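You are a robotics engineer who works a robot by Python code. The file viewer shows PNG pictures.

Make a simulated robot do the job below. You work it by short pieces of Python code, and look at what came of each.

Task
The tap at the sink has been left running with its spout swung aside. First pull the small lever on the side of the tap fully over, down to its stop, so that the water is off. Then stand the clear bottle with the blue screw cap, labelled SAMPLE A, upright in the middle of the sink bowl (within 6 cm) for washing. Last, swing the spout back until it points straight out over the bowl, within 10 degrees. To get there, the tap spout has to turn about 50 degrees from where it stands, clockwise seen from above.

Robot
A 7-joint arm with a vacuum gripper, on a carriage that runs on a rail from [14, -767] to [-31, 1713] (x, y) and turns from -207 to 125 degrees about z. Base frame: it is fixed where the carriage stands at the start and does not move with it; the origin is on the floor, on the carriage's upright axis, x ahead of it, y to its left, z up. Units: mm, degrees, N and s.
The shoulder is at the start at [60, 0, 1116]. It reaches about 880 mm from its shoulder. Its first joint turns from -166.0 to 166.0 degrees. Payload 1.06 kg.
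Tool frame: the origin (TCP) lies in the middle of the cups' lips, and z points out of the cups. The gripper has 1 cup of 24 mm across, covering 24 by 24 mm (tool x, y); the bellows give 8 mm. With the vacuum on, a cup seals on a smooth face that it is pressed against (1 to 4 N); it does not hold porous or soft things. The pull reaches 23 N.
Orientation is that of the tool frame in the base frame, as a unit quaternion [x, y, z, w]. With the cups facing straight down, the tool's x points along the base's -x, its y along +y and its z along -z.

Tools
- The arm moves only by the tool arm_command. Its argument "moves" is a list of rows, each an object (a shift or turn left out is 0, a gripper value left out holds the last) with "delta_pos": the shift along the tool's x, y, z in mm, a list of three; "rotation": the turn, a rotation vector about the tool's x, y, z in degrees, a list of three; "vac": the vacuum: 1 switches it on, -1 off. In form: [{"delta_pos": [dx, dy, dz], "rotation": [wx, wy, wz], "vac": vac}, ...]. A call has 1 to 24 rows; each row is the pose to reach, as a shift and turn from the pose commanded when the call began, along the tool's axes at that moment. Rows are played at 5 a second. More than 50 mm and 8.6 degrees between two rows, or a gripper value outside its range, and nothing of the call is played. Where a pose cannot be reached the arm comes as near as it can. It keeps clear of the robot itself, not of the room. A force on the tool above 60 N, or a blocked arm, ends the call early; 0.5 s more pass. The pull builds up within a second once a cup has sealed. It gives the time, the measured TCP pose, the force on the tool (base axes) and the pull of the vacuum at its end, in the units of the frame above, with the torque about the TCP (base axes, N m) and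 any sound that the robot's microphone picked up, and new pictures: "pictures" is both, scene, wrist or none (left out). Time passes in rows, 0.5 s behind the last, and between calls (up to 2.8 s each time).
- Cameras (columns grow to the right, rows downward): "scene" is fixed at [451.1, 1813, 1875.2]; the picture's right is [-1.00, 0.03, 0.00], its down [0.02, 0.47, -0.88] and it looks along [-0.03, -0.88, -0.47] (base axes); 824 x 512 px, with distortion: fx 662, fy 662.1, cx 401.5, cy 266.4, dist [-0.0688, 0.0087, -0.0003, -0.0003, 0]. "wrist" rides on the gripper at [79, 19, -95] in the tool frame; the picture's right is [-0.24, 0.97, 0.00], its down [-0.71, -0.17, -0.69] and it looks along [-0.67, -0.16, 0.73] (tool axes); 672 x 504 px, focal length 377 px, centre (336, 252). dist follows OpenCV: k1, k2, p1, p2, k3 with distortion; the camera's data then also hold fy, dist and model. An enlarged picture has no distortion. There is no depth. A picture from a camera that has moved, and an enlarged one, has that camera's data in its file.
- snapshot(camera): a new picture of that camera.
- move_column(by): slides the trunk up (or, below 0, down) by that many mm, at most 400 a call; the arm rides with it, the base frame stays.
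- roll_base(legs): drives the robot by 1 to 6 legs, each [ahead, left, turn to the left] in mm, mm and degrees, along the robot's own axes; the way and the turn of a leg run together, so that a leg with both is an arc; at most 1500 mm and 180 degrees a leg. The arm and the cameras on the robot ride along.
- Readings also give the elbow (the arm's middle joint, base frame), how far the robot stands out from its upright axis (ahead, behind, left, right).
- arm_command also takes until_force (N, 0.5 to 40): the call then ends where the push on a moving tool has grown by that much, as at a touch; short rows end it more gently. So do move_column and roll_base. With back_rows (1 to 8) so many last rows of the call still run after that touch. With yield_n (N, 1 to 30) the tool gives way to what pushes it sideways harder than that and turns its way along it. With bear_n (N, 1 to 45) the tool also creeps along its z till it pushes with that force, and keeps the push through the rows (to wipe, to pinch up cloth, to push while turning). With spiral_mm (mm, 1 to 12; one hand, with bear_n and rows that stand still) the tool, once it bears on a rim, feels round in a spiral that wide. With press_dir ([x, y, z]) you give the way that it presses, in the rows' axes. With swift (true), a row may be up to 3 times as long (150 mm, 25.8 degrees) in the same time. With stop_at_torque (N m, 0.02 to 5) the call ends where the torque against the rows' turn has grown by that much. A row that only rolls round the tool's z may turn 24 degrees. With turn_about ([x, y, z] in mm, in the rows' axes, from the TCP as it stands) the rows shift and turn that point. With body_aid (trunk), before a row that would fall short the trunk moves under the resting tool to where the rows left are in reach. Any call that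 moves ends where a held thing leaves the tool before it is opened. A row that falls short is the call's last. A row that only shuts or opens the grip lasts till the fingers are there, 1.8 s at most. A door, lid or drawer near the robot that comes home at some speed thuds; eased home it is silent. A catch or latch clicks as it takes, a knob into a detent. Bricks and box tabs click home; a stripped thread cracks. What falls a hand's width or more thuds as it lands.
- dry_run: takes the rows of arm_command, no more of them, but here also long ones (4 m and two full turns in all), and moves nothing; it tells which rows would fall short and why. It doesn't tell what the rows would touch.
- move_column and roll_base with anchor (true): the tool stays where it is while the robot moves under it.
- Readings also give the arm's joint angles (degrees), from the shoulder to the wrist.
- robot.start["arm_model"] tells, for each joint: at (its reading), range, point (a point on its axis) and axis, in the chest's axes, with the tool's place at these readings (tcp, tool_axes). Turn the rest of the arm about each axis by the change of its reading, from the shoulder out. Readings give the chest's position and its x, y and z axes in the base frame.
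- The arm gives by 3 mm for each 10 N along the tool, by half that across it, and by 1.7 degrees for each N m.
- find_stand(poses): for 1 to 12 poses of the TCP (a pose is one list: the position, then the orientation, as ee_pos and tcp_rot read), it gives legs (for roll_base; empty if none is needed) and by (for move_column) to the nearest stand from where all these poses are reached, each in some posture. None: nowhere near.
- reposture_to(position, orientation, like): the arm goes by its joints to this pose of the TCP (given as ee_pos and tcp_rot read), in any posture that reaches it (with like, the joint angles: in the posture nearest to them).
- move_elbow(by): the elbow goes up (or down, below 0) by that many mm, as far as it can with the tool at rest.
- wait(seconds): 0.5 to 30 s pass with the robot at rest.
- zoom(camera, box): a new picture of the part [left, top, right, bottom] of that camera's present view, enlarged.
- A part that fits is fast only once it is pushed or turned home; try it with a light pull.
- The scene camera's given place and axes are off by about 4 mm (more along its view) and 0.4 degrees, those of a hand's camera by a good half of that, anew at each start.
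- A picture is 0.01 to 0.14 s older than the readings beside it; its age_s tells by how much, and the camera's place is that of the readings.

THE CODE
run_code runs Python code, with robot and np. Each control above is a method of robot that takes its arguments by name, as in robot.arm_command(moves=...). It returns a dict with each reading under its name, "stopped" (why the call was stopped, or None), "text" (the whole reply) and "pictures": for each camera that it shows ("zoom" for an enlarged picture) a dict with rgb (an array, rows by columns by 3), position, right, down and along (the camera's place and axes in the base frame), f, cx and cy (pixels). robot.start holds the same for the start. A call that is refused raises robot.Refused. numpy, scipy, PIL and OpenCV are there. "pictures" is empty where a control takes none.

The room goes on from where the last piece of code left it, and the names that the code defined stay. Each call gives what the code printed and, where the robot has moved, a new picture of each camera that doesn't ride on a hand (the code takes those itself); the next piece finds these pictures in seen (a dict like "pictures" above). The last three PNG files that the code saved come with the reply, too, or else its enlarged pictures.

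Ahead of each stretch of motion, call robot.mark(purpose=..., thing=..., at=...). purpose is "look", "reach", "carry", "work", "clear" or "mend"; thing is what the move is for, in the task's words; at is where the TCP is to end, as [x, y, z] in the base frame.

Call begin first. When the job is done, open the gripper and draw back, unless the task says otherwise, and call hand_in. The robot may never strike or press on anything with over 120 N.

Request:
begin()

```text
The code runs in /workdir/runs/start0.
time_s: 0.0
ee_pos: [354.2, -208.5, 1296.8]
tcp_rot: [0.0, 1.0, 0.0, 0.0]
contact_force: [1.4, -0.1, -0.1]
wrist_torque: [-0.02, 0.01, 0.01]
pull: 0.1
joint angles: [38.1, -3.7, 2.6, 92.5, 0.2, 91.2, -35.5]
elbow: [72.3, -9.8, 1448.8]
trunk travel left (down, up): [-523.0, 67.0]
robot x, y, heading: [-0.2, -0.2, -0.0]
stands out: [408.0, 223.0, 1925.0, 979.0]
chest position: [-0.5, 0.3, 1115.5]
chest axes: [[1.0, 0.0, 0.0], [0.0, 1.0, 0.0], [0.0, 0.0, 1.0]]
at 0 s; pictures: scene
```

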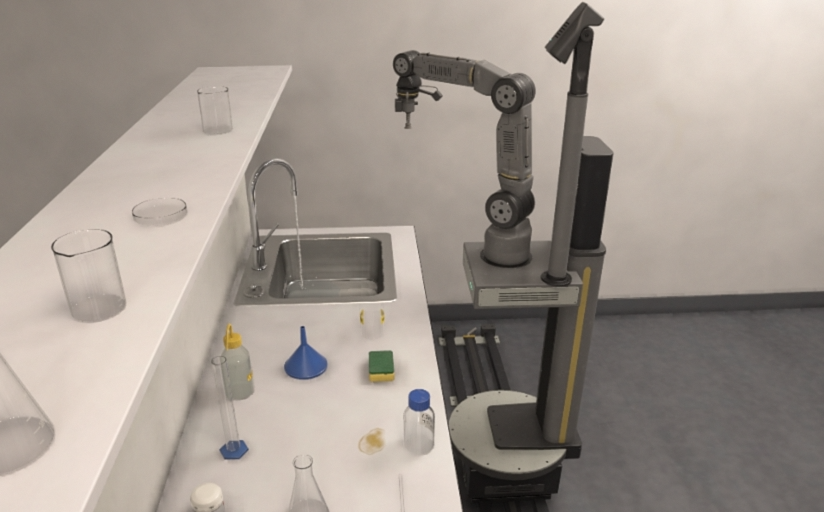

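```python
import json
from PIL import Image
s=robot.start
for k,v in s.items():
    if k=='pictures':
        for c,p in v.items():
            print(c,{kk:(vv if kk!='rgb' else vv.shape) for kk,vv in p.items()})
    else: print(k,v)
def save(p,n): Image.fromarray(p['rgb']).save(n)
z1=robot.zoom(camera='scene',box=[220,140,420,320])
save(z1['pictures']['zoom'],'z1.png')
print({kk:(vv if kk!='rgb' else vv.shape) for kk,vv in z1['pictures']['zoom'].items()})
w0=robot.snapshot(camera='wrist')
save(w0['pictures']['wrist'],'w0.png')
print({kk:(vv if kk!='rgb' else vv.shape) for kk,vv in w0['pictures']['wrist'].items()})
z2=robot.zoom(camera='scene',box=[350,370,480,470])
save(z2['pictures']['zoom'],'z2.png')
```

```text
stopped None
text time_s: 0.0
ee_pos: [354.2, -208.5, 1296.8]
tcp_rot: [0.0, 1.0, 0.0, 0.0]
contact_force: [1.4, -0.1, -0.1]
wrist_torque: [-0.02, 0.01, 0.01]
pull: 0.1
joint angles: [38.1, -3.7, 2.6, 92.5, 0.2, 91.2, -35.5]
elbow: [72.3, -9.8, 1448.8]
trunk travel left (down, up): [-523.0, 67.0]
robot x, y, heading: [-0.2, -0.2, -0.0]
stands out: [408.0, 223.0, 1925.0, 979.0]
chest position: [-0.5, 0.3, 1115.5]
chest axes: [[1.0, 0.0, 0.0], [0.0, 1.0, 0.0], [0.0, 0.0, 1.0]]
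time_s 0.0
ee_pos [354.2, -208.5, 1296.8]
tcp_rot [0.0, 1.0, 0.0, 0.0]
contact_force [1.4, -0.1, -0.1]
wrist_torque [-0.02, 0.01, 0.01]
pull 0.1
joint angles [38.1, -3.7, 2.6, 92.5, 0.2, 91.2, -35.5]
elbow [72.3, -9.8, 1448.8]
trunk travel left (down, up) [-523.0, 67.0]
robot x, y, heading [-0.2, -0.2, -0.0]
stands out [408.0, 223.0, 1925.0, 979.0]
chest position [-0.5, 0.3, 1115.5]
chest axes [[1.0, 0.0, 0.0], [0.0, 1.0, 0.0], [0.0, 0.0, 1.0]]
scene {'position': array([ 451.1, 1813. , 1875.2]), 'right': array([-0.9994,  0.0348,  0.    ]), 'down': array([ 0.0164,  0.4698, -0.8826]), 'along': array([-0.0307, -0.8821, -0.4701]), 'f': 662.0, 'cx': 401.5, 'cy': 266.4, 'fy': 662.1, 'dist': array([-0.0688,  0.0087, -0.0003, -0.0003,  0.    ]), 'model': 'radial', 'age_s': 0.127, 'rgb': (512, 824, 3)}
wrist {'position': array([ 277.5, -189.5, 1391. ]), 'right': array([2.363e-01, 9.717e-01, 8.000e-04]), 'down': array([ 0.7078, -0.1726,  0.685 ]), 'along': array([ 0.6656, -0.1613, -0.7286]), 'f': 376.8, 'cx': 336.0, 'cy': 252.0, 'age_s': 0.033, 'rgb': (504, 672, 3)}
arm_model {'at': [38.11, -3.74, 2.58, 92.54, 0.17, 91.18, -35.49], 'range': [[-164.0, 164.0], [-84.0, 118.0], [-147.0, 147.0], [2.0, 147.0], [-164.0, 164.0], [-115.0, 115.0], [-172.0, 172.0]], 'point': [[60.0, 0.0, -163.7], [60.0, 0.0, 0.0], [54.9, 4.0, 99.2], [73.1, -8.1, 333.1], [163.0, -72.2, 372.4], [355.3, -209.6, 377.3], [355.4, -209.6, 307.3]], 'axis': [[0.0, 0.0, -1.0], [0.6172, 0.7868, 0.0], [-0.0513, 0.0402, 0.9979], [0.5812, 0.8137, -0.0029], [0.8136, -0.581, 0.0208], [0.5812, 0.8138, 0.0], [0.0002, -0.0002, -1.0]], 'slides': [False, False, False, False, False, False, False], 'tcp': [355.4, -209.6, 179.3], 'tool_axes': [[-1.0, 0.0007, -0.0002], [0.0007, 1.0, -0.0002], [0.0002, -0.0002, -1.0]]}
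{'position': array([ 451.1, 1813. , 1875.2]), 'right': array([-0.9994,  0.0348,  0.    ]), 'down': array([ 0.0164,  0.4698, -0.8826]), 'along': array([-0.0307, -0.8821, -0.4701]), 'f': 1866.5, 'cx': 643.4, 'cy': 358.8, 'age_s': 0.127, 'rgb': (511, 824, 3)}
{'position': array([ 277.5, -189.5, 1391. ]), 'right': array([2.363e-01, 9.717e-01, 8.000e-04]), 'down': array([ 0.7078, -0.1726,  0.685 ]), 'along': array([ 0.6656, -0.1613, -0.7286]), 'f': 376.8, 'cx': 336.0, 'cy': 252.0, 'age_s': 0.033, 'rgb': (504, 672, 3)}
at 0 s; pictures: z1.png, w0.png, z2.png
```

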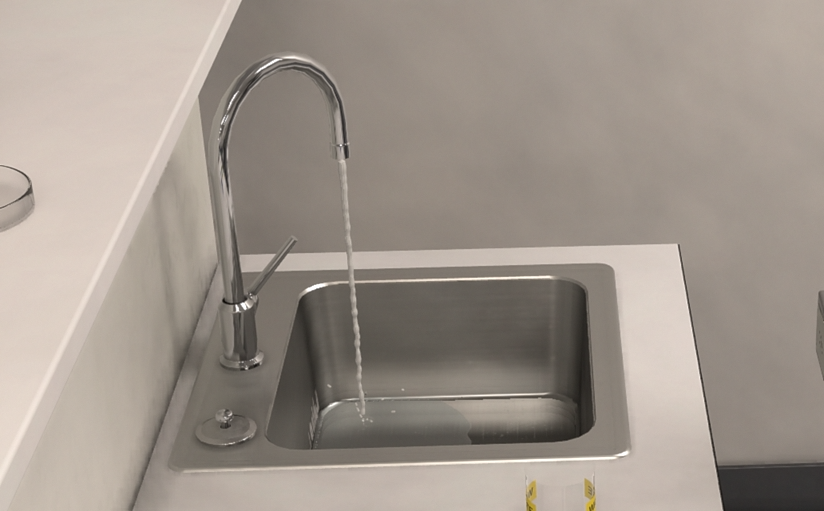

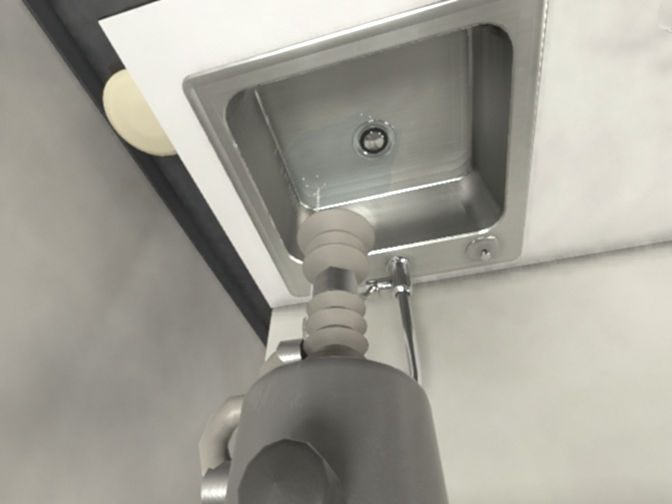

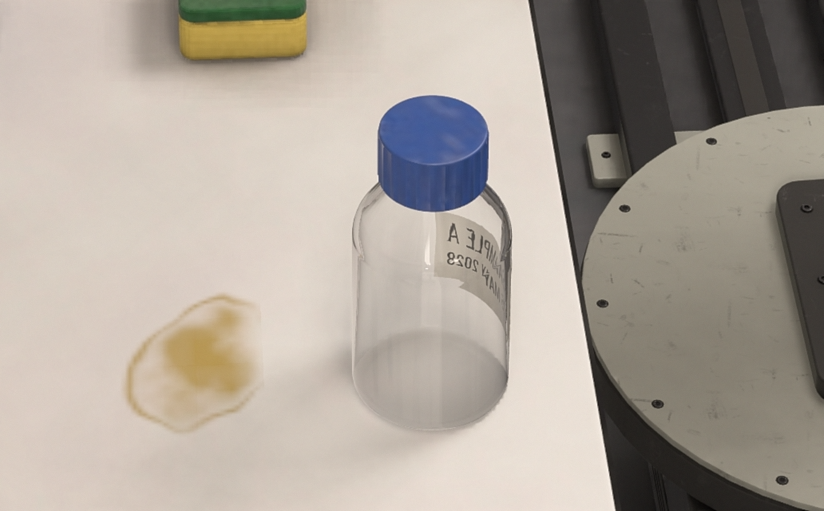

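```python
import cv2
from scipy.spatial.transform import Rotation as Rot
def ray(p,u,v):
    if 'dist' in p:
        K=np.array([[p['f'],0,p['cx']],[0,p['fy'],p['cy']],[0,0,1]])
        x,y=cv2.undistortPoints(np.array([[[u,v]]],float),K,np.array(p['dist'],float))[0,0]
    else:
        x=(u-p['cx'])/p['f'];y=(v-p['cy'])/p['f']
    d=x*np.array(p['right'])+y*np.array(p['down'])+np.array(p['along'])
    return np.array(p['position'],float),d/np.linalg.norm(d)
def proj(p,P):
    P=np.atleast_2d(np.array(P,float))-p['position']
    q=np.stack([P@p['right'],P@p['down'],P@p['along']],1)
    if 'dist' in p:
        K=np.array([[p['f'],0,p['cx']],[0,p['fy'],p['cy']],[0,0,1]])
        return cv2.projectPoints(q,np.zeros(3),np.zeros(3),K,np.array(p['dist'],float))[0][:,0]
    return np.stack([p['f']*q[:,0]/q[:,2]+p['cx'],p['f']*q[:,1]/q[:,2]+p['cy']],1)
def tri(*rs):
    A=np.zeros((3,3));b=np.zeros(3)
    for o,d in rs:
        M=np.eye(3)-np.outer(d,d);A+=M;b+=M@o
    P=np.linalg.solve(A,b)
    return P,[round(float(np.linalg.norm(np.cross(P-o,d))),1) for o,d in rs]
def onz(r,z):
    o,d=r;return o+d*(z-o[2])/d[2]
np.set_printoptions(precision=1,suppress=True)
Z1=z1['pictures']['zoom'];Z2=z2['pictures']['zoom'];W0=w0['pictures']['wrist'];S0=s['pictures']['scene']
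Z3=robot.zoom(camera='scene',box=[225,205,315,285])['pictures']['zoom'];save(Z3,'z3.png')
Z4=robot.zoom(camera='wrist',box=[330,230,470,335])['pictures']['zoom'];save(Z4,'z4.png')
Z5=robot.zoom(camera='scene',box=[370,40,470,140])['pictures']['zoom'];save(Z5,'z5.png')
```

```text
at 0 s; pictures: z3.png, z4.png, z5.png
```

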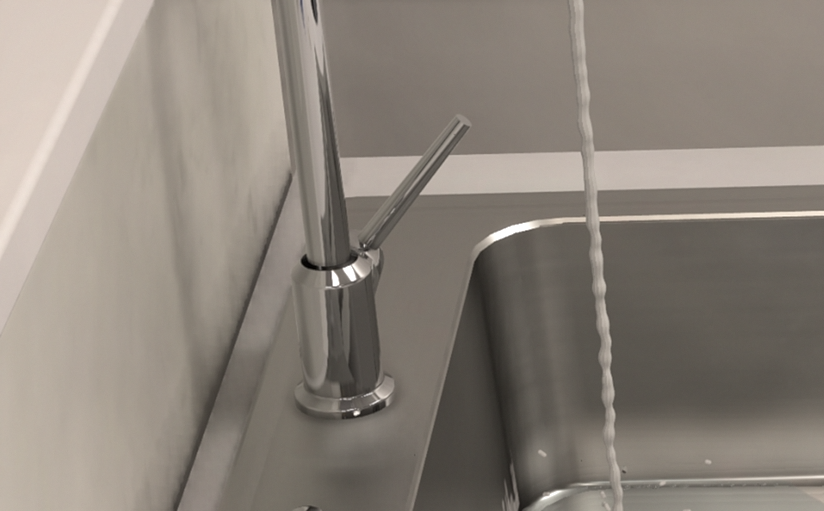

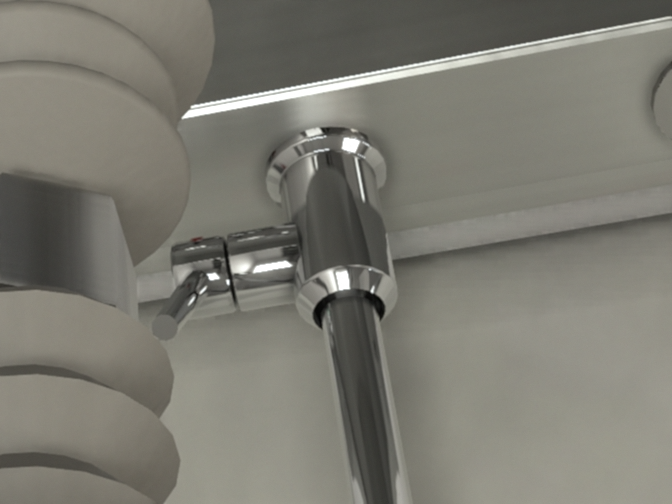

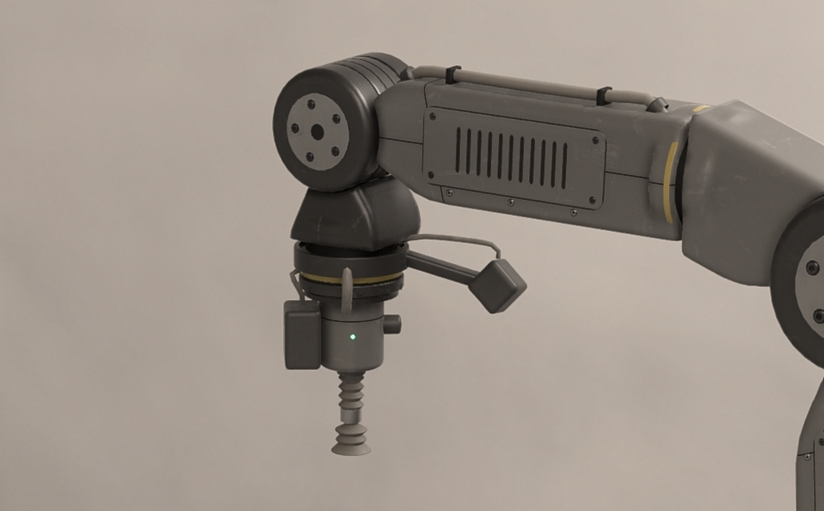

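```python
print('lever tip',tri(ray(Z3,463,120),ray(Z4,164,327)))
print('lever root',tri(ray(Z3,366,245),ray(Z4,203,277)))
print('collar top centre',tri(ray(Z3,329,259),ray(Z4,349,311)))
print('base centre',tri(ray(Z3,345,393),ray(Z4,326,172)))
print('counter corner',tri(ray(Z1,678,244),ray(W0,99,20)))
print('plug knob',tri(ray(Z1,224,415),ray(W0,486,256)))
print('TCP in scene', proj(Z5,s['ee_pos']))
Z6=robot.zoom(camera='scene',box=[235,145,325,215])['pictures']['zoom'];save(Z6,'z6.png')
Z7=robot.zoom(camera='wrist',box=[160,0,560,300])['pictures']['zoom'];save(Z7,'z7.png')
Z8=robot.zoom(camera='scene',box=[230,220,410,340])['pictures']['zoom'];save(Z8,'z8.png')
```

```text
lever tip (array([ 804.4, -264.1,  945.1]), [3.8, 3.8])
lever root (array([ 860.8, -254. ,  875.2]), [2.6, 2.6])
collar top centre (array([ 870.1, -195.3,  896.8]), [3.8, 3.8])
base centre (array([ 869.7, -195.2,  816.2]), [3.4, 3.4])
counter corner (array([ 320.3, -528.9,  805.2]), [1.5, 1.5])
plug knob (array([859.7, -18.3, 839.3]), [3.4, 3.4])
TCP in scene [[360.6 435. ]]
at 0 s; pictures: z6.png, z7.png, z8.png
```

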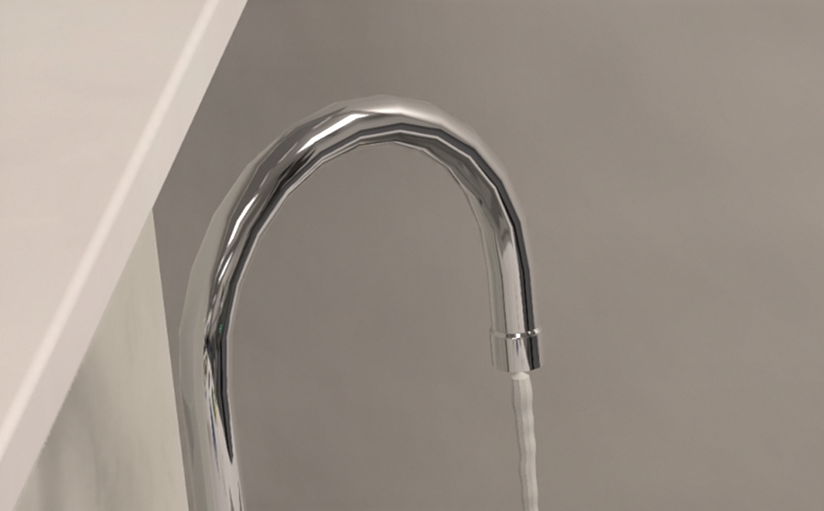

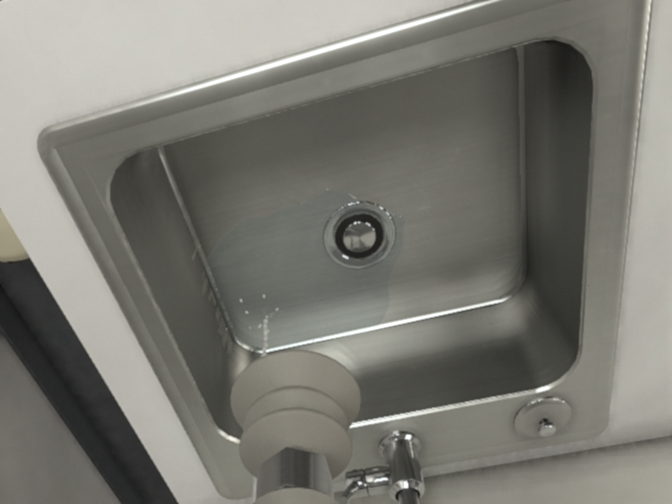

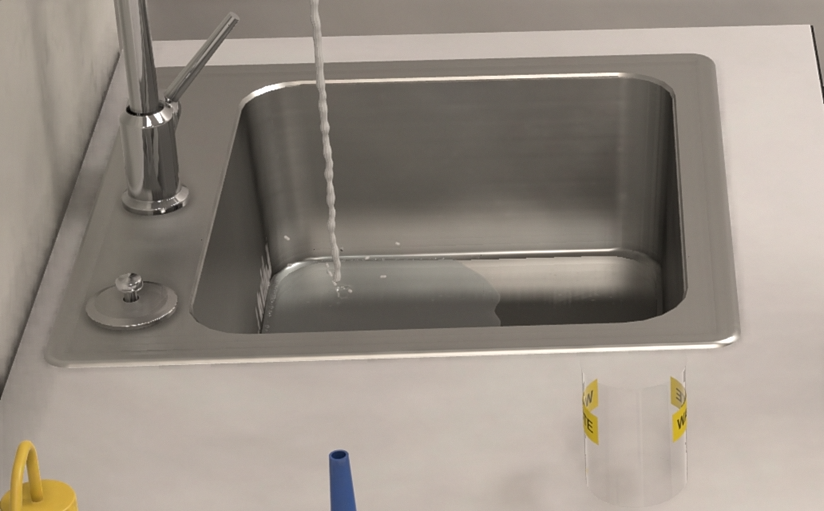

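```python
from scipy.optimize import least_squares
def tag(p,kind,r=None):
    p=dict(p);p['kind']=kind
    if kind=='w': p['R']=Rot.from_quat(r['tcp_rot']).as_matrix()
    return p
Z1,Z2,Z3,Z5,Z6,Z8,S0=[tag(p,'s') for p in (Z1,Z2,Z3,Z5,Z6,Z8,S0)]
W0,Z4,Z7=[tag(p,'w',s) for p in (W0,Z4,Z7)]
CAL=np.zeros(12)
def cor(p,c=None):
    c=CAL if c is None else c
    q=dict(p)
    if p['kind']=='s': t=c[0:3];rv=c[3:6]
    else: t=p['R']@c[6:9];rv=p['R']@c[9:12]
    M=Rot.from_rotvec(np.radians(rv)).as_matrix()
    q['position']=np.array(p['position'])+t
    for k in ('right','down','along'): q[k]=M@np.array(p[k])
    return q
def R_(p,u,v): return ray(cor(p),u,v)
def P_(p,P): return proj(cor(p),P)
OBS={'tip':[(Z3,463,120),(Z4,164,327)],'collar':[(Z3,329,259),(Z4,349,311)],'base':[(Z3,345,393),(Z4,326,172)],
'corner':[(Z1,678,244),(W0,99,20)],'knob':[(Z8,129,282),(Z7,547,430)]}
KNOWN=[(Z5,351,450,np.array(s['ee_pos']))]
def ba():
    global CAL
    def res(c):
        r=list(c[0:3]/4)+list(c[3:6]/0.3)+list(c[6:9]/2)+list(c[9:12]/0.2)
        for k,ob in OBS.items():
            rs=[ray(cor(p,c),u,v) for p,u,v in ob];P,_=tri(*rs)
            for o,d in rs: r+=list(np.cross(P-o,d)/1.0)
        for p,u,v,P in KNOWN:
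            o,d=ray(cor(p,c),u,v);r+=list(np.cross(P-o,d)/1.0)
        return np.array(r)
    CAL=least_squares(res,np.zeros(12)).x
    print('cal',np.round(CAL,2).tolist())
    for k,ob in OBS.items(): print(k,tri(*[R_(*o) for o in ob]))
    for p,u,v,P in KNOWN:
        o,d=R_(p,u,v);print('known',np.linalg.norm(np.cross(P-o,d)).round(1))
ba()
for zz in (803,808):
  print(zz)
  for n,p,pts in [('front in',Z7,[(160,146),(350,92),(520,44)]),('left(+y) in',Z7,[(593,100),(586,230),(579,340)]),('back in',Z7,[(360,425),(440,407),(530,389)]),('right in',Z7,[(114,215),(165,320),(210,412)]),
   ('far in',Z8,[(290,83),(450,80),(620,77)]),('near in',Z8,[(250,334),(450,327),(630,321)]),('front in',Z8,[(674,110),(685,280)]),('back in',Z8,[(236,125),(193,295)]),
   ('counter front',Z1,[(678,244),(720,500)]),('counter front',Z2,[(529,0),(615,510)])]:
    print(n,[onz(R_(p,*q),zz)[:2].round(0).tolist() for q in pts])
```

```text
cal [-0.48, -0.25, 1.11, -0.23, -0.12, -0.19, 0.35, 0.17, 0.58, -0.0, 0.08, -0.04]
tip (array([ 795.9, -263. ,  954.7]), [0.1, 0.1])
collar (array([ 861.8, -195.5,  906. ]), [0.0, 0.0])
base (array([ 861.5, -195.3,  826.2]), [0.1, 0.1])
corner (array([ 316.7, -518.2,  822.2]), [0.1, 0.1])
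knob (array([852.7, -21.4, 847.2]), [0.2, 0.2])
known 0.1
803
front in [[450.0, -357.0], [447.0, -182.0], [444.0, -42.0]]
left(+y) in [[502.0, 20.0], [625.0, 22.0], [762.0, 23.0]]
back in [[834.0, -240.0], [827.0, -138.0], [824.0, -30.0]]
right in [[501.0, -425.0], [626.0, -422.0], [768.0, -418.0]]
far in [[784.0, -455.0], [642.0, -455.0], [491.0, -455.0]]
near in [[766.0, -16.0], [617.0, -20.0], [481.0, -24.0]]
front in [[443.0, -386.0], [438.0, -85.0]]
back in [[822.0, -373.0], [817.0, -77.0]]
counter front [[314.0, -561.0], [306.0, 109.0]]
counter front [[300.0, 379.0], [294.0, 746.0]]
808
front in [[449.0, -356.0], [445.0, -183.0], [442.0, -43.0]]
left(+y) in [[500.0, 18.0], [622.0, 20.0], [758.0, 22.0]]
back in [[830.0, -239.0], [823.0, -139.0], [819.0, -31.0]]
right in [[499.0, -423.0], [623.0, -420.0], [764.0, -416.0]]
far in [[783.0, -445.0], [641.0, -445.0], [491.0, -445.0]]
near in [[765.0, -8.0], [616.0, -12.0], [481.0, -15.0]]
front in [[444.0, -376.0], [438.0, -76.0]]
back in [[820.0, -362.0], [816.0, -69.0]]
counter front [[315.0, -550.0], [306.0, 117.0]]
counter front [[300.0, 386.0], [295.0, 751.0]]
at 0 s; pictures: none, as the robot has not moved
```

```python
for zz in (820,824):
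  print(zz)
  for n,p,pts in [('front in',Z7,[(160,146),(350,92),(520,44)]),('left(+y) in',Z7,[(593,100),(586,230),(579,340)]),('back in',Z7,[(360,425),(440,407),(530,389)]),('right in',Z7,[(114,215),(165,320),(210,412)]),
   ('far in',Z8,[(290,83),(450,80),(620,77)]),('near in',Z8,[(250,334),(450,327),(630,321)]),('front in',Z8,[(674,110),(685,280)]),('back in',Z8,[(236,125),(193,295)]),
   ('counter front',Z1,[(678,244),(720,500)]),('counter front',Z2,[(529,0),(615,510)]),('counter back',Z3,[(292,178),(180,505)]),('counter back',W0,[(560,261),(671,243)])]:
    print(n,[onz(R_(p,*q),zz)[:2].round(0).tolist() for q in pts])
print('splash',tri(R_(Z8,340,291),R_(Z7,266,322)))
for zz in (620,640,660): print('drain',onz(R_(Z7,359,235),zz), 'floor far edge',onz(R_(Z8,450,256),zz),onz(R_(Z7,197,245),zz),onz(R_(Z7,521,170),zz),onz(R_(Z7,400,322),zz))
# bottle
b=onz(R_(Z2,430,378),821);print('bottle base',b)
o,d=R_(Z2,433,130);t=(b[1]-o[1])/d[1];print('cap top',o+t*d,'cap dia',110/Z2['f']*t*(d@Z2['along']),'body',158/Z2['f']*t*1.03)
# spout
for ang in (45,50,55):
    n=np.array([np.sin(np.radians(ang)),-np.cos(np.radians(ang)),0]);A=np.array([861.7,-195.4,0])
    out=[]
    for u,v in [(215,480),(205,340),(235,220),(300,145),(385,118),(460,150),(505,230),(515,333),(518,368)]:
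        o,d=R_(Z6,u,v);P=o+d*((A-o)@n)/(d@n);out.append(np.r_[P,np.hypot(*(P-A)[:2])].round(0).tolist())
    print(ang,out)
```

```text
820
front in [[445.0, -352.0], [442.0, -183.0], [439.0, -46.0]]
left(+y) in [[496.0, 13.0], [615.0, 16.0], [748.0, 17.0]]
back in [[818.0, -238.0], [812.0, -140.0], [808.0, -34.0]]
right in [[494.0, -418.0], [616.0, -415.0], [754.0, -412.0]]
far in [[779.0, -419.0], [639.0, -420.0], [490.0, -419.0]]
near in [[761.0, 13.0], [614.0, 9.0], [480.0, 5.0]]
front in [[444.0, -351.0], [439.0, -55.0]]
back in [[816.0, -338.0], [811.0, -47.0]]
counter front [[316.0, -523.0], [308.0, 136.0]]
counter front [[302.0, 402.0], [297.0, 763.0]]
counter back [[937.0, -485.0], [930.0, -87.0]]
counter back [[934.0, 141.0], [933.0, 352.0]]
824
front in [[444.0, -351.0], [441.0, -183.0], [438.0, -47.0]]
left(+y) in [[494.0, 12.0], [613.0, 14.0], [745.0, 16.0]]
back in [[814.0, -238.0], [808.0, -140.0], [804.0, -35.0]]
right in [[493.0, -417.0], [614.0, -414.0], [750.0, -410.0]]
far in [[778.0, -411.0], [639.0, -411.0], [490.0, -411.0]]
near in [[760.0, 20.0], [613.0, 16.0], [480.0, 12.0]]
front in [[444.0, -343.0], [439.0, -48.0]]
back in [[814.0, -330.0], [810.0, -40.0]]
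counter front [[317.0, -514.0], [308.0, 143.0]]
counter front [[303.0, 407.0], [297.0, 767.0]]
counter back [[936.0, -477.0], [928.0, -80.0]]
counter back [[930.0, 139.0], [928.0, 348.0]]
splash (array([ 744.1, -344.2,  655.8]), [5.0, 5.0])
drain [ 671.2 -199.6  620. ] floor far edge [ 652.5 -462.5  620. ] [ 634.8 -409.7  620. ] [634.    5.7 620. ] [ 818.8 -164.6  620. ]
drain [ 661.  -199.3  640. ] floor far edge [ 649.3 -426.3  640. ] [ 625.5 -404.   640. ] [624.8   0.6 640. ] [ 804.7 -165.3  640. ]
drain [ 650.7 -199.   660. ] floor far edge [ 646.1 -390.1  660. ] [ 616.2 -398.2  660. ] [615.5  -4.4 660. ] [ 790.7 -165.9  660. ]
bottle base [370.9 680.6 821. ]
cap top [371.  680.6 961.2] cap dia 47.192564282094295 body 71.11747112828512
45 [[862.0, -195.0, 1032.0, 1.0], [860.0, -197.0, 1099.0, 2.0], [844.0, -213.0, 1149.0, 25.0], [817.0, -240.0, 1174.0, 63.0], [783.0, -274.0, 1174.0, 111.0], [755.0, -302.0, 1149.0, 151.0], [740.0, -317.0, 1104.0, 172.0], [739.0, -318.0, 1053.0, 173.0], [739.0, -318.0, 1035.0, 173.0]]
50 [[862.0, -195.0, 1032.0, 1.0], [860.0, -197.0, 1098.0, 2.0], [845.0, -216.0, 1148.0, 27.0], [818.0, -247.0, 1171.0, 68.0], [786.0, -286.0, 1170.0, 119.0], [758.0, -319.0, 1143.0, 162.0], [742.0, -337.0, 1097.0, 185.0], [742.0, -338.0, 1045.0, 186.0], [742.0, -338.0, 1027.0, 186.0]]
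55 [[862.0, -195.0, 1032.0, 1.0], [860.0, -198.0, 1098.0, 3.0], [845.0, -219.0, 1147.0, 29.0], [820.0, -255.0, 1168.0, 73.0], [788.0, -301.0, 1165.0, 129.0], [761.0, -340.0, 1136.0, 176.0], [746.0, -361.0, 1088.0, 202.0], [745.0, -362.0, 1036.0, 203.0], [745.0, -362.0, 1018.0, 203.0]]
at 0 s; pictures: none, as the robot has not moved
```

```python
def onplane(r,A,n):
    o,d=r;A=np.array(A,float);n=np.array(n,float);return o+d*((A-o)@n)/(d@n)
for yy in (-510,-450,-300): print('shelf corner',onplane(R_(S0,292,66),[0,yy,0],[0,1,0]),onplane(R_(S0,197,67),[0,yy,0],[0,1,0]))
c=onplane(R_(S0,292,66),[0,-510,0],[0,1,0]);print('shelf edge near',onz(R_(S0,85,510),c[2]))
a=np.radians(1.0);EX=np.array([np.cos(a),np.sin(a),0]);EY=np.array([-np.sin(a),np.cos(a),0]);EZ=np.array([0,0,1.])
AX=np.array([861.7,-195.4,0])
print('hub seam',onplane(R_(Z4,232,274),AX,EX),'hub end',onplane(R_(Z4,180,283),AX,EX),'lever pivot',onplane(R_(Z4,206,278),AX,EX))
R0=Rot.from_quat([0,1,0,0])
def ori(tilt,az,roll=0): return Rot.from_euler('z',az,degrees=True)*Rot.from_euler('y',-tilt,degrees=True)*R0*Rot.from_euler('z',roll,degrees=True)
CMD=[np.array(s['ee_pos'],float),Rot.from_quat(s['tcp_rot'])]
def rows(poses,vac=None):
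    p0,r0=CMD;out=[]
    for p,r in poses:
        m={'delta_pos':[float(x) for x in r0.inv().apply(np.array(p)-p0)],'rotation':[float(x) for x in np.degrees((r0.inv()*r).as_rotvec())]}
        if vac is not None: m['vac']=vac
        out.append(m)
    return out
def path(ctrl,r1,step=40,ang=7,r0=None,nmin=3,rspan=(0,1)):
    # Bezier from the commanded pose through control points, eased at both ends
    from math import comb
    P=[CMD[0]]+[np.array(c,float) for c in ctrl];r0=CMD[1] if r0 is None else r0
    n=len(P)-1;T=np.linspace(0,1,400)
    C=sum(comb(n,i)*((1-T)**(n-i)*T**i)[:,None]*P[i] for i in range(n+1))
    L=np.r_[0,np.cumsum(np.linalg.norm(np.diff(C,axis=0),axis=1))]
    rv=(r0.inv()*r1).as_rotvec()
    for N in range(nmin,80):
        k=np.arange(N)+.5;ramp=min(2.5,N/2);v=np.minimum(1,np.minimum(k,N-k)/ramp);S=np.cumsum(v)/v.sum()
        SR=np.clip((S-rspan[0])/(rspan[1]-rspan[0]),0,1)
        if (v/v.sum()).max()*L[-1]<=step and np.diff(np.r_[0,SR]).max()*np.degrees(np.linalg.norm(rv))<=ang: break
    return [(np.array([np.interp(x*L[-1],L,C[:,j]) for j in range(3)]),r0*Rot.from_rotvec(rv*y)) for x,y in zip(S,SR)]
def go(poses,vac=None,**kw):
    r=robot.arm_command(moves=rows(poses,vac),**kw)
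    if r['stopped']: CMD[:]=[np.array(r['ee_pos'],float),Rot.from_quat(r['tcp_rot'])]
    else: CMD[:]=[np.array(poses[-1][0],float),poses[-1][1]]
    print(r['text']);return r
RL=ori(50,-35);d=RL.apply([0,0,1]);print('d',d.round(3).tolist())
PIV=np.array([862.7,-254,872.]);TIP=np.array([795.9,-263,954.7])
u=(TIP-PIV)/np.linalg.norm(TIP-PIV);t=np.cross(u,EY);t/=np.linalg.norm(t);print(u.round(2).tolist(),t.round(2).tolist())
con=TIP-18*u-17*t-3*EY;pre=con-10*t-55*d;print(con,pre)
pp=path([pre-150*d,pre],RL);print(len(pp))
print(robot.dry_run(moves=rows(pp+[(con-10*t,RL),(con,RL),(np.array([775,-265,885.]),RL)]))['text'])
```

```text
shelf corner [ 738.4 -510.  1434.2] [1063.5 -510.  1436.9]
shelf corner [ 730.9 -450.  1445.6] [1047.6 -450.  1448.3]
shelf corner [ 712.4 -300.  1474.1] [1008.1 -300.  1476.7]
shelf edge near [ 707.7 1410.9 1434.2]
hub seam [ 862.5 -241.6  875.6] hub end [ 862.9 -264.2  875.7] lever pivot [ 862.7 -252.9  875.4]
d [0.628, -0.439, -0.643]
[-0.63, -0.08, 0.78] [-0.78, -0.01, -0.63]
[ 820.4 -264.3  951.4] [ 793.7 -239.9  993.1]
16
every row is in reach
at 0 s; pictures: scene
```

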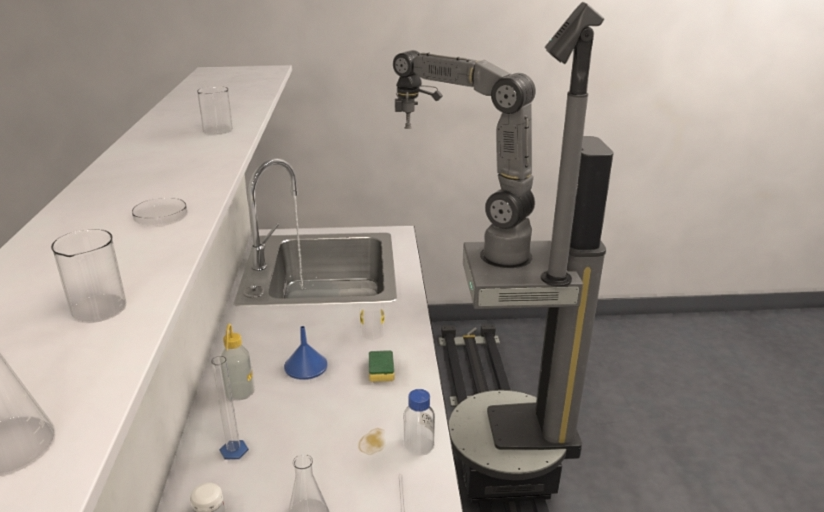

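```python
def spout(angdeg,Rr=187):
    h=np.array([np.cos(np.radians(angdeg)),np.sin(np.radians(angdeg)),0]);pts=[AX+EZ*z for z in np.arange(822,1081,8)]
    for a in np.linspace(0,np.pi,40): pts.append(AX+h*Rr/2*(1-np.cos(a))+EZ*(1081+Rr/2*np.sin(a)))
    pts+=[AX+h*Rr+EZ*z for z in np.arange(1025,1081,8)]
    return np.array(pts)
SPH=[((0,0,-8),13),((0,0,-35),9),((0,0,-70),28),((-30,0,-62),20),((-30,0,-85),20),((0,0,-112),42),((0,0,-148),45),((0,0,-198),60),((82,20,-98),25),((50,12,-112),12)]
def clr(p,r,S):
    return [round(float(np.linalg.norm(S-(p+r.apply(c)),axis=1).min()-13-rad)) for c,rad in SPH]
S=spout(231)
for p,r in pp[-5:]+[(con-10*t,RL),(con,RL)]: print(p,clr(p,r,S))
print([ (p+r.apply([0,0,-198])).round(0)[[0,2]].tolist() for p,r in pp])
assert min(min(clr(p,r,S)) for p,r in pp)>25
robot.mark(purpose='reach',thing='small lever on the side of the tap',at=[float(x) for x in pre])
r=go(pp,vac=-1,pictures='wrist')
W1=tag(r['pictures']['wrist'],'w',r);save(W1,'w1.png')
Z9=tag(robot.zoom(camera='scene',box=[225,175,345,275])['pictures']['zoom'],'s');save(Z9,'z9.png');r1=r
```

```text
[ 712.8 -209.1 1062.3] [113, 129, 120, 99, 108, 125, 143, 164, 210, 200]
[ 743.4 -216.8 1038.2] [98, 116, 111, 89, 94, 109, 124, 141, 188, 188]
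[ 772.4 -227.8 1013.4] [73, 90, 91, 78, 87, 100, 110, 122, 155, 159]
[ 788.6 -236.6  998.2] [61, 76, 76, 66, 78, 88, 105, 114, 136, 142]
[ 793.7 -239.9  993.1] [58, 73, 72, 62, 74, 83, 103, 111, 129, 136]
[ 828.2 -264.1  957.7] [50, 55, 45, 44, 50, 51, 68, 85, 90, 99]
[ 820.4 -264.3  951.4] [54, 61, 52, 50, 57, 58, 76, 94, 98, 106]
[[359.0, 1491.0], [372.0, 1478.0], [393.0, 1456.0], [416.0, 1434.0], [438.0, 1410.0], [461.0, 1385.0], [484.0, 1359.0], [507.0, 1332.0], [531.0, 1305.0], [555.0, 1276.0], [579.0, 1245.0], [604.0, 1214.0], [628.0, 1182.0], [652.0, 1148.0], [665.0, 1127.0], [669.0, 1120.0]]
time_s: 3.9
ee_pos: [794.6, -241.1, 991.9]
tcp_rot: [0.274, 0.864, -0.128, 0.403]
contact_force: [-0.1, 0.2, 0.2]
wrist_torque: [0.0, -0.04, -0.04]
pull: 0.1
joint angles: [5.1, 61.4, -18.5, 57.9, -16.8, 16.7, 41.8]
elbow: [365.8, -37.4, 1243.1]
joints allow a turn about the tool's z of: [180.0, -240.0]
trunk travel left (down, up): [-523.0, 67.0]
robot x, y, heading: [-0.2, -0.2, -0.0]
stands out: [806.0, 223.0, 1925.0, 979.0]
chest position: [-0.5, 0.2, 1115.5]
chest axes: [[1.0, 0.0, 0.0], [0.0, 1.0, 0.0001], [0.0, -0.0001, 1.0]]
at 4 s; pictures: scene, w1.png, z9.png
```

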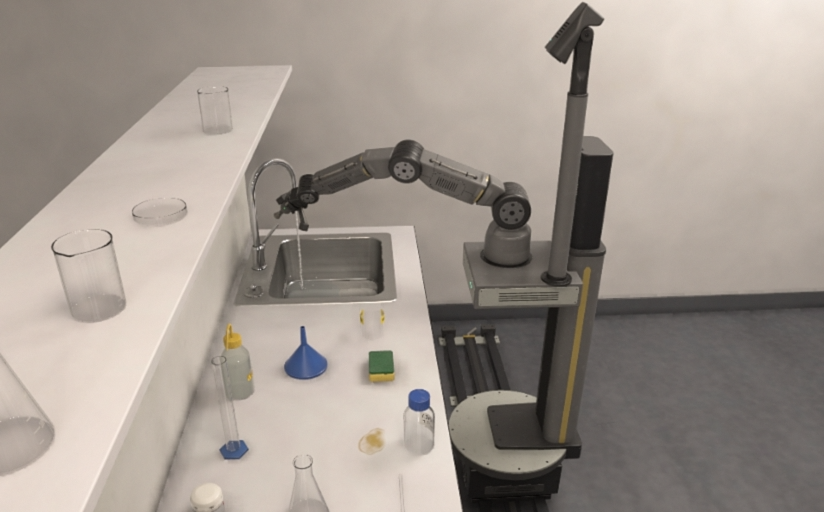

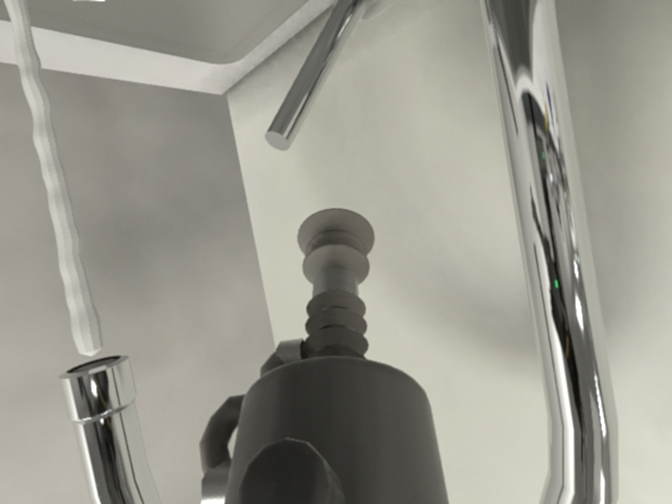

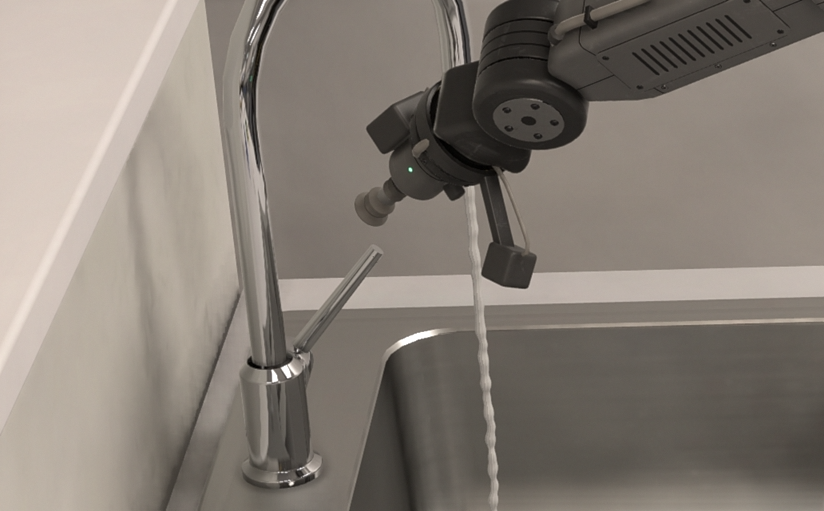

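```python
print(P_(W1,TIP),P_(W1,r1['ee_pos']),P_(Z9,r1['ee_pos']))
OBS['tip'].append((W1,277,140.5));OBS['tip'].append((Z9,377,249))
OBS['nozzle']=[(W1,95,367),(Z6,517,362)]
KNOWN.append((Z9,371,209,np.array(r1['ee_pos'])))
KNOWN.append((W1,336.3,236,np.array(r1['ee_pos'])))
ba()
TIP=tri(*[R_(*o) for o in OBS['tip']])[0]
NZ=tri(*[R_(*o) for o in OBS['nozzle']])[0];v=(NZ-AX)[:2];print('spout',np.linalg.norm(v),np.degrees(np.arctan2(v[1],v[0]))%360)
# lever line from two planes
def pl(p,a,b):
    o,d1=R_(p,*a);_,d2=R_(p,*b);n=np.cross(d1,d2);return o,n/np.linalg.norm(n)
o1,n1=pl(W1,(277,140.5),(350,5));o2,n2=pl(Z3,(463,120),(368,243));o3,n3=pl(Z4,(164,327),(200,281))
u=np.cross(n1,n2);u/=np.linalg.norm(u);u*=np.sign(u[2]);print(u.round(3).tolist(),u@n3,TIP-u*(TIP[0]-862.7)/u[0])
print('lever dia',26/W1['f']*((TIP-W1['position'])@W1['along']),'nozzle dia',68/W1['f']*((NZ-W1['position'])@W1['along'])*0.85)
```

```text
[[278.2 144.8]] [[336.4 237.4]] [[369.2 210.9]]
cal [-0.77, 1.26, 1.92, -0.21, -0.09, -0.16, -0.55, 0.26, 1.04, -0.01, 0.14, -0.03]
tip (array([ 796.3, -263. ,  953.6]), [0.1, 0.2, 0.2, 0.1])
collar (array([ 862.4, -195.5,  904.9]), [0.0, 0.0])
base (array([ 862.1, -195.3,  825. ]), [0.1, 0.1])
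corner (array([ 317. , -518.2,  821.5]), [0.0, 0.0])
knob (array([853.3, -21.4, 846. ]), [0.2, 0.2])
nozzle (array([ 743. , -343. , 1027.5]), [0.3, 0.3])
known 0.5
known 0.7
known 0.3
spout 189.3722118740436 231.20264011715622
[-0.633, -0.082, 0.77] 0.006546926976876295 [ 862.7 -254.5  872.9]
lever dia 9.573197067374675 nozzle dia 24.51076247814876
at 4 s; pictures: none, as the robot has not moved
```

```python
CMD[0]=np.array(r1['ee_pos'],float)
PIV=np.array([862.7,-254.5,873.])
def lev(phi,gap=0,rad=86):
    f=np.radians(phi);u=-np.sin(f)*EX+np.cos(f)*EZ;t=-np.cos(f)*EX-np.sin(f)*EZ
    off=4.7+12*np.sqrt(1-(d@t)**2)+gap
    return PIV+rad*u-off*t-EY*(6.1+3.5)
for ph in (39.4,60,90,96): print(ph,lev(ph),clr(lev(ph),RL,S))
a0=lev(39.4,6)
ps=[(CMD[0]+(a0-CMD[0])*k+np.array([2,0,2])*np.sin(np.pi*k),RL) for k in (0.33,0.66,0.9)]+[(lev(39.4,4),RL)]
ps+=[(lev(p),RL) for p in list(np.arange(40,84.1,4))+list(np.arange(85.5,96.1,1.5))]
print(len(ps),robot.dry_run(moves=rows(ps))['text'])
robot.mark(purpose='work',thing='small lever on the side of the tap',at=[float(x) for x in lev(90)])
r=go(ps,until_force=10,pictures='wrist');r2=r
W2=tag(r['pictures']['wrist'],'w',r);save(W2,'w2.png')
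Z10=tag(robot.zoom(camera='scene',box=[225,195,345,295])['pictures']['zoom'],'s');save(Z10,'z10.png')
```

```text
39.4 [ 821.2 -264.8  950. ] [54, 61, 52, 50, 56, 58, 75, 93, 97, 106]
60 [ 796.6 -265.3  930.1] [71, 81, 75, 68, 71, 73, 88, 105, 122, 130]
90 [ 776.9 -265.6  886.9] [86, 98, 94, 86, 85, 91, 100, 113, 141, 150]
96 [ 776.  -265.6  877.2] [87, 99, 95, 89, 90, 96, 104, 115, 142, 151]
24 every row is in reach
time_s: 7.4
ee_pos: [816.8, -264.7, 949.5]
tcp_rot: [0.273, 0.864, -0.128, 0.404]
contact_force: [3.0, -0.2, 1.5]
wrist_torque: [0.01, -0.02, -0.02]
pull: 0.1
joint angles: [9.8, 72.0, -15.7, 43.4, -15.8, 19.6, 39.3]
elbow: [379.7, -62.8, 1186.6]
joints allow a turn about the tool's z of: [170.0, -230.0]
trunk travel left (down, up): [-523.0, 67.0]
robot x, y, heading: [-0.2, -0.2, -0.0]
stands out: [829.0, 223.0, 1925.0, 979.0]
chest position: [-0.5, 0.4, 1115.4]
chest axes: [[1.0, 0.0, 0.0], [0.0, 1.0, -0.0001], [0.0, 0.0001, 1.0]]
stopped in row 8: the force on the tool changed by as much as was asked; the commanded pose now lies on the row's line, as far along as the tool got
at 7 s; pictures: scene, w2.png, z10.png
```

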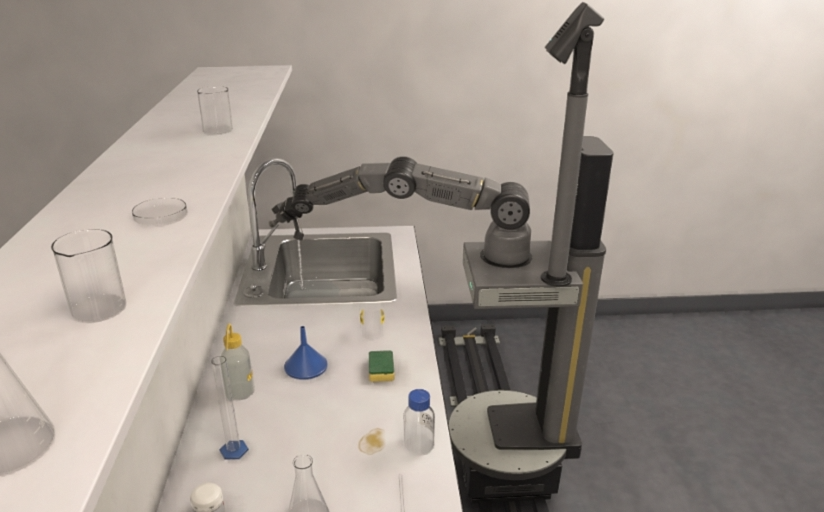

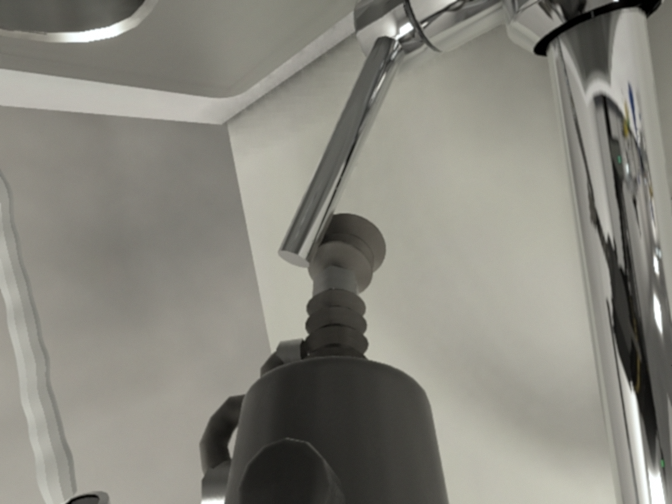

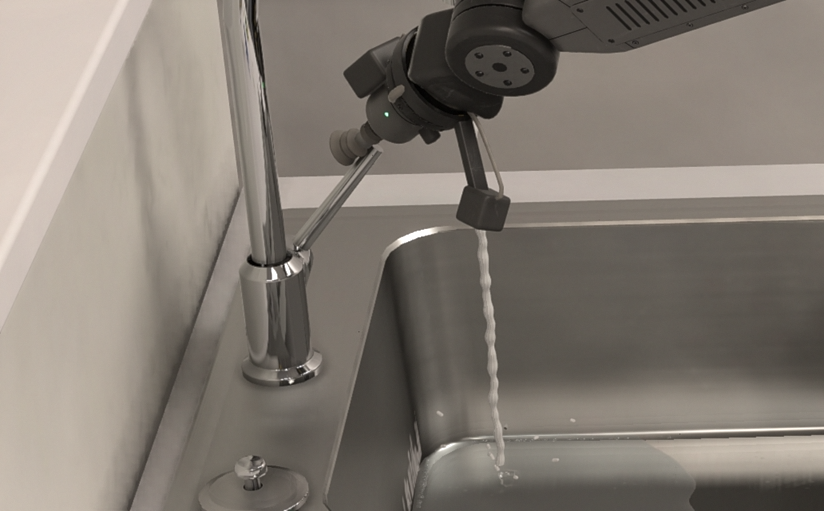

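```python
Z11=tag(robot.zoom(camera='wrist',box=[240,0,560,300])['pictures']['zoom'],'w',r2);save(Z11,'z11.png')
Z12=tag(robot.zoom(camera='scene',box=[225,205,315,285])['pictures']['zoom'],'s');save(Z12,'z12.png')
Z13=tag(robot.zoom(camera='wrist',box=[330,0,530,120])['pictures']['zoom'],'w',r2);save(Z13,'z13.png')
T2,e=tri(R_(W2,293,259),R_(Z10,378,149));print(T2,e,TIP,P_(W2,TIP),P_(Z10,TIP))
def phi(T): v=T-PIV;return np.degrees(np.arctan2(-v@EX,v[2]))
print(phi(TIP),phi(T2))
```

```text
[ 794.7 -260.6  953.8] [0.6, 0.6] [ 796.3 -263.   953.6] [[293.1 256.4]] [[376.6 147. ]]
39.52245818720813 40.12202393205058
at 7 s; pictures: z11.png, z12.png, z13.png
```

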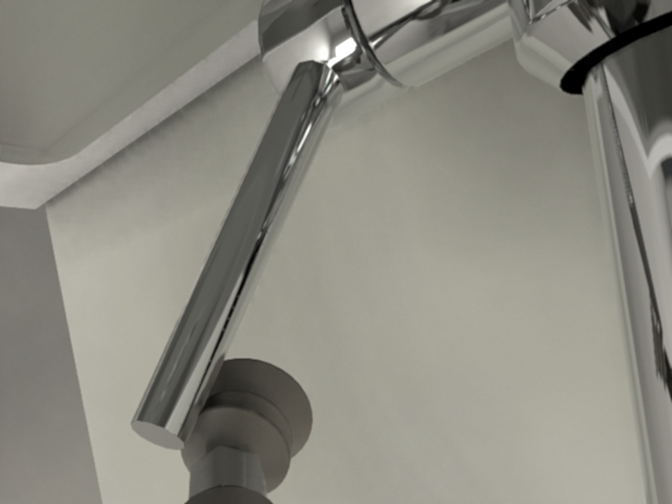

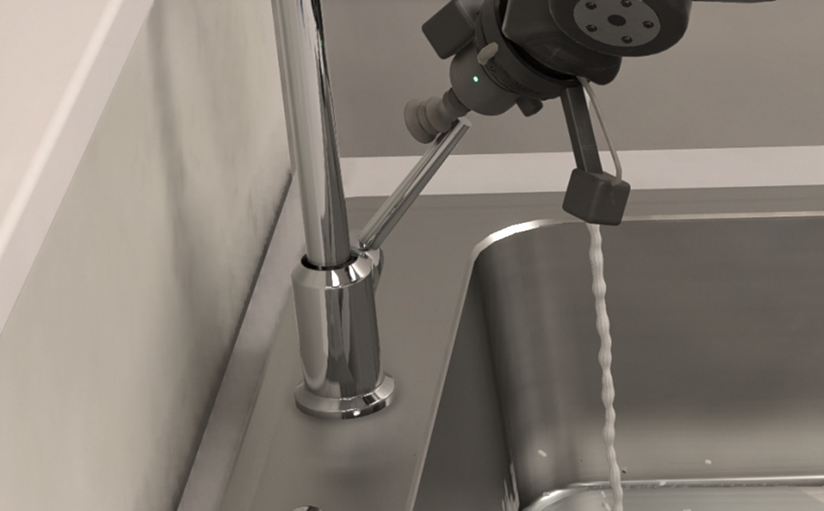

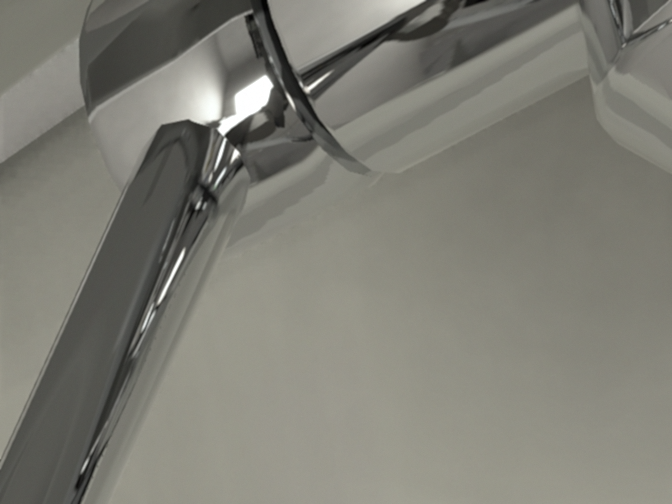

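```python
A=Z3['rgb'][95:275,340:490];B=Z12['rgb'][95:275,340:490]
im=np.hstack([cv2.resize(x,None,fx=4,fy=4,interpolation=cv2.INTER_CUBIC) for x in (A,B,np.clip(128+2*(B.astype(int)-A),0,255).astype(np.uint8))])
Image.fromarray(im).save('cmp.png')
def edge(p,row):
    g=p['rgb'][row].astype(float).mean(1);x0=int(463-(row-120)*0.772)
    seg=g[x0-22:x0+23];bg=np.r_[seg[:4],seg[-4:]].mean();m=np.clip((bg-seg)/(bg*0.35),0,1)
    return x0-22+(m*np.arange(len(m))).sum()/m.sum()
print([round(edge(Z12,k)-edge(Z3,k),2) for k in range(160,188,3)])
print(robot.zoom(camera='wrist',box=[240,150,420,330])['text'])
```

```text
[np.float64(0.4), np.float64(0.57), np.float64(0.46), np.float64(0.56), np.float64(0.62), np.float64(0.64), np.float64(0.61), np.float64(0.59), np.float64(0.65), np.float64(0.66)]
2.80 times; it has an f, cx and cy of its own
at 7 s; pictures: cmp.png
```

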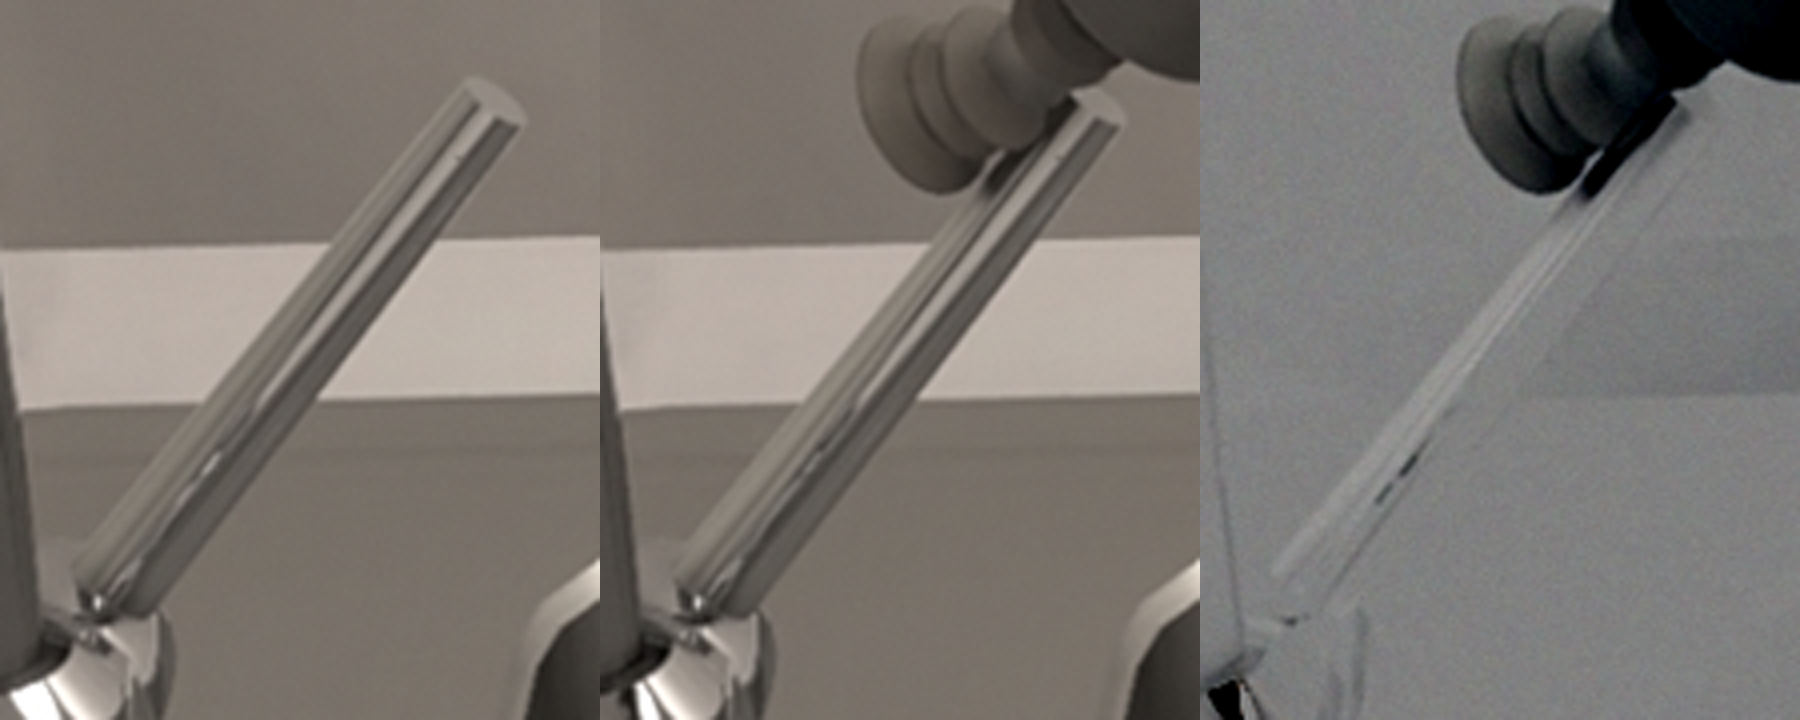

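```python
def crop(p,b,k): return cv2.resize(p['rgb'][b[1]:b[3],b[0]:b[2]],None,fx=k,fy=k,interpolation=cv2.INTER_CUBIC)
def enh(x,lo=60,hi=190): return np.clip((x.astype(float)-lo)*255/(hi-lo),0,255).astype(np.uint8)
top=np.hstack([enh(crop(p,(440,100,490,150),10),70,160) for p in (Z3,Z12)])
bot=np.hstack([enh(crop(p,(340,235,400,295),500/60),30,200) for p in (Z3,Z12)])
Image.fromarray(np.vstack([top,bot])).save('cmp.png')
Image.fromarray(np.hstack([crop(p,(540,0,660,510),2) for p in (Z3,Z12)])).save('cmp2.png')
Image.fromarray(crop(Z4,(140,200,340,350),5)).save('cmp3.png')
for p in (Z3,Z12):
    ws=[]
    for row in range(240,400):
        x0=int(594+(row-240)*0.095);g=p['rgb'][row,x0-20:x0+21].astype(float).mean(1);bg=np.linspace(g[:4].mean(),g[-4:].mean(),41);e=g-bg
        ws.append((e>0.35*e.max()).sum())
    print(np.mean(ws))
```

```text
10.85
10.9125
at 7 s; pictures: cmp.png, cmp2.png, cmp3.png
```

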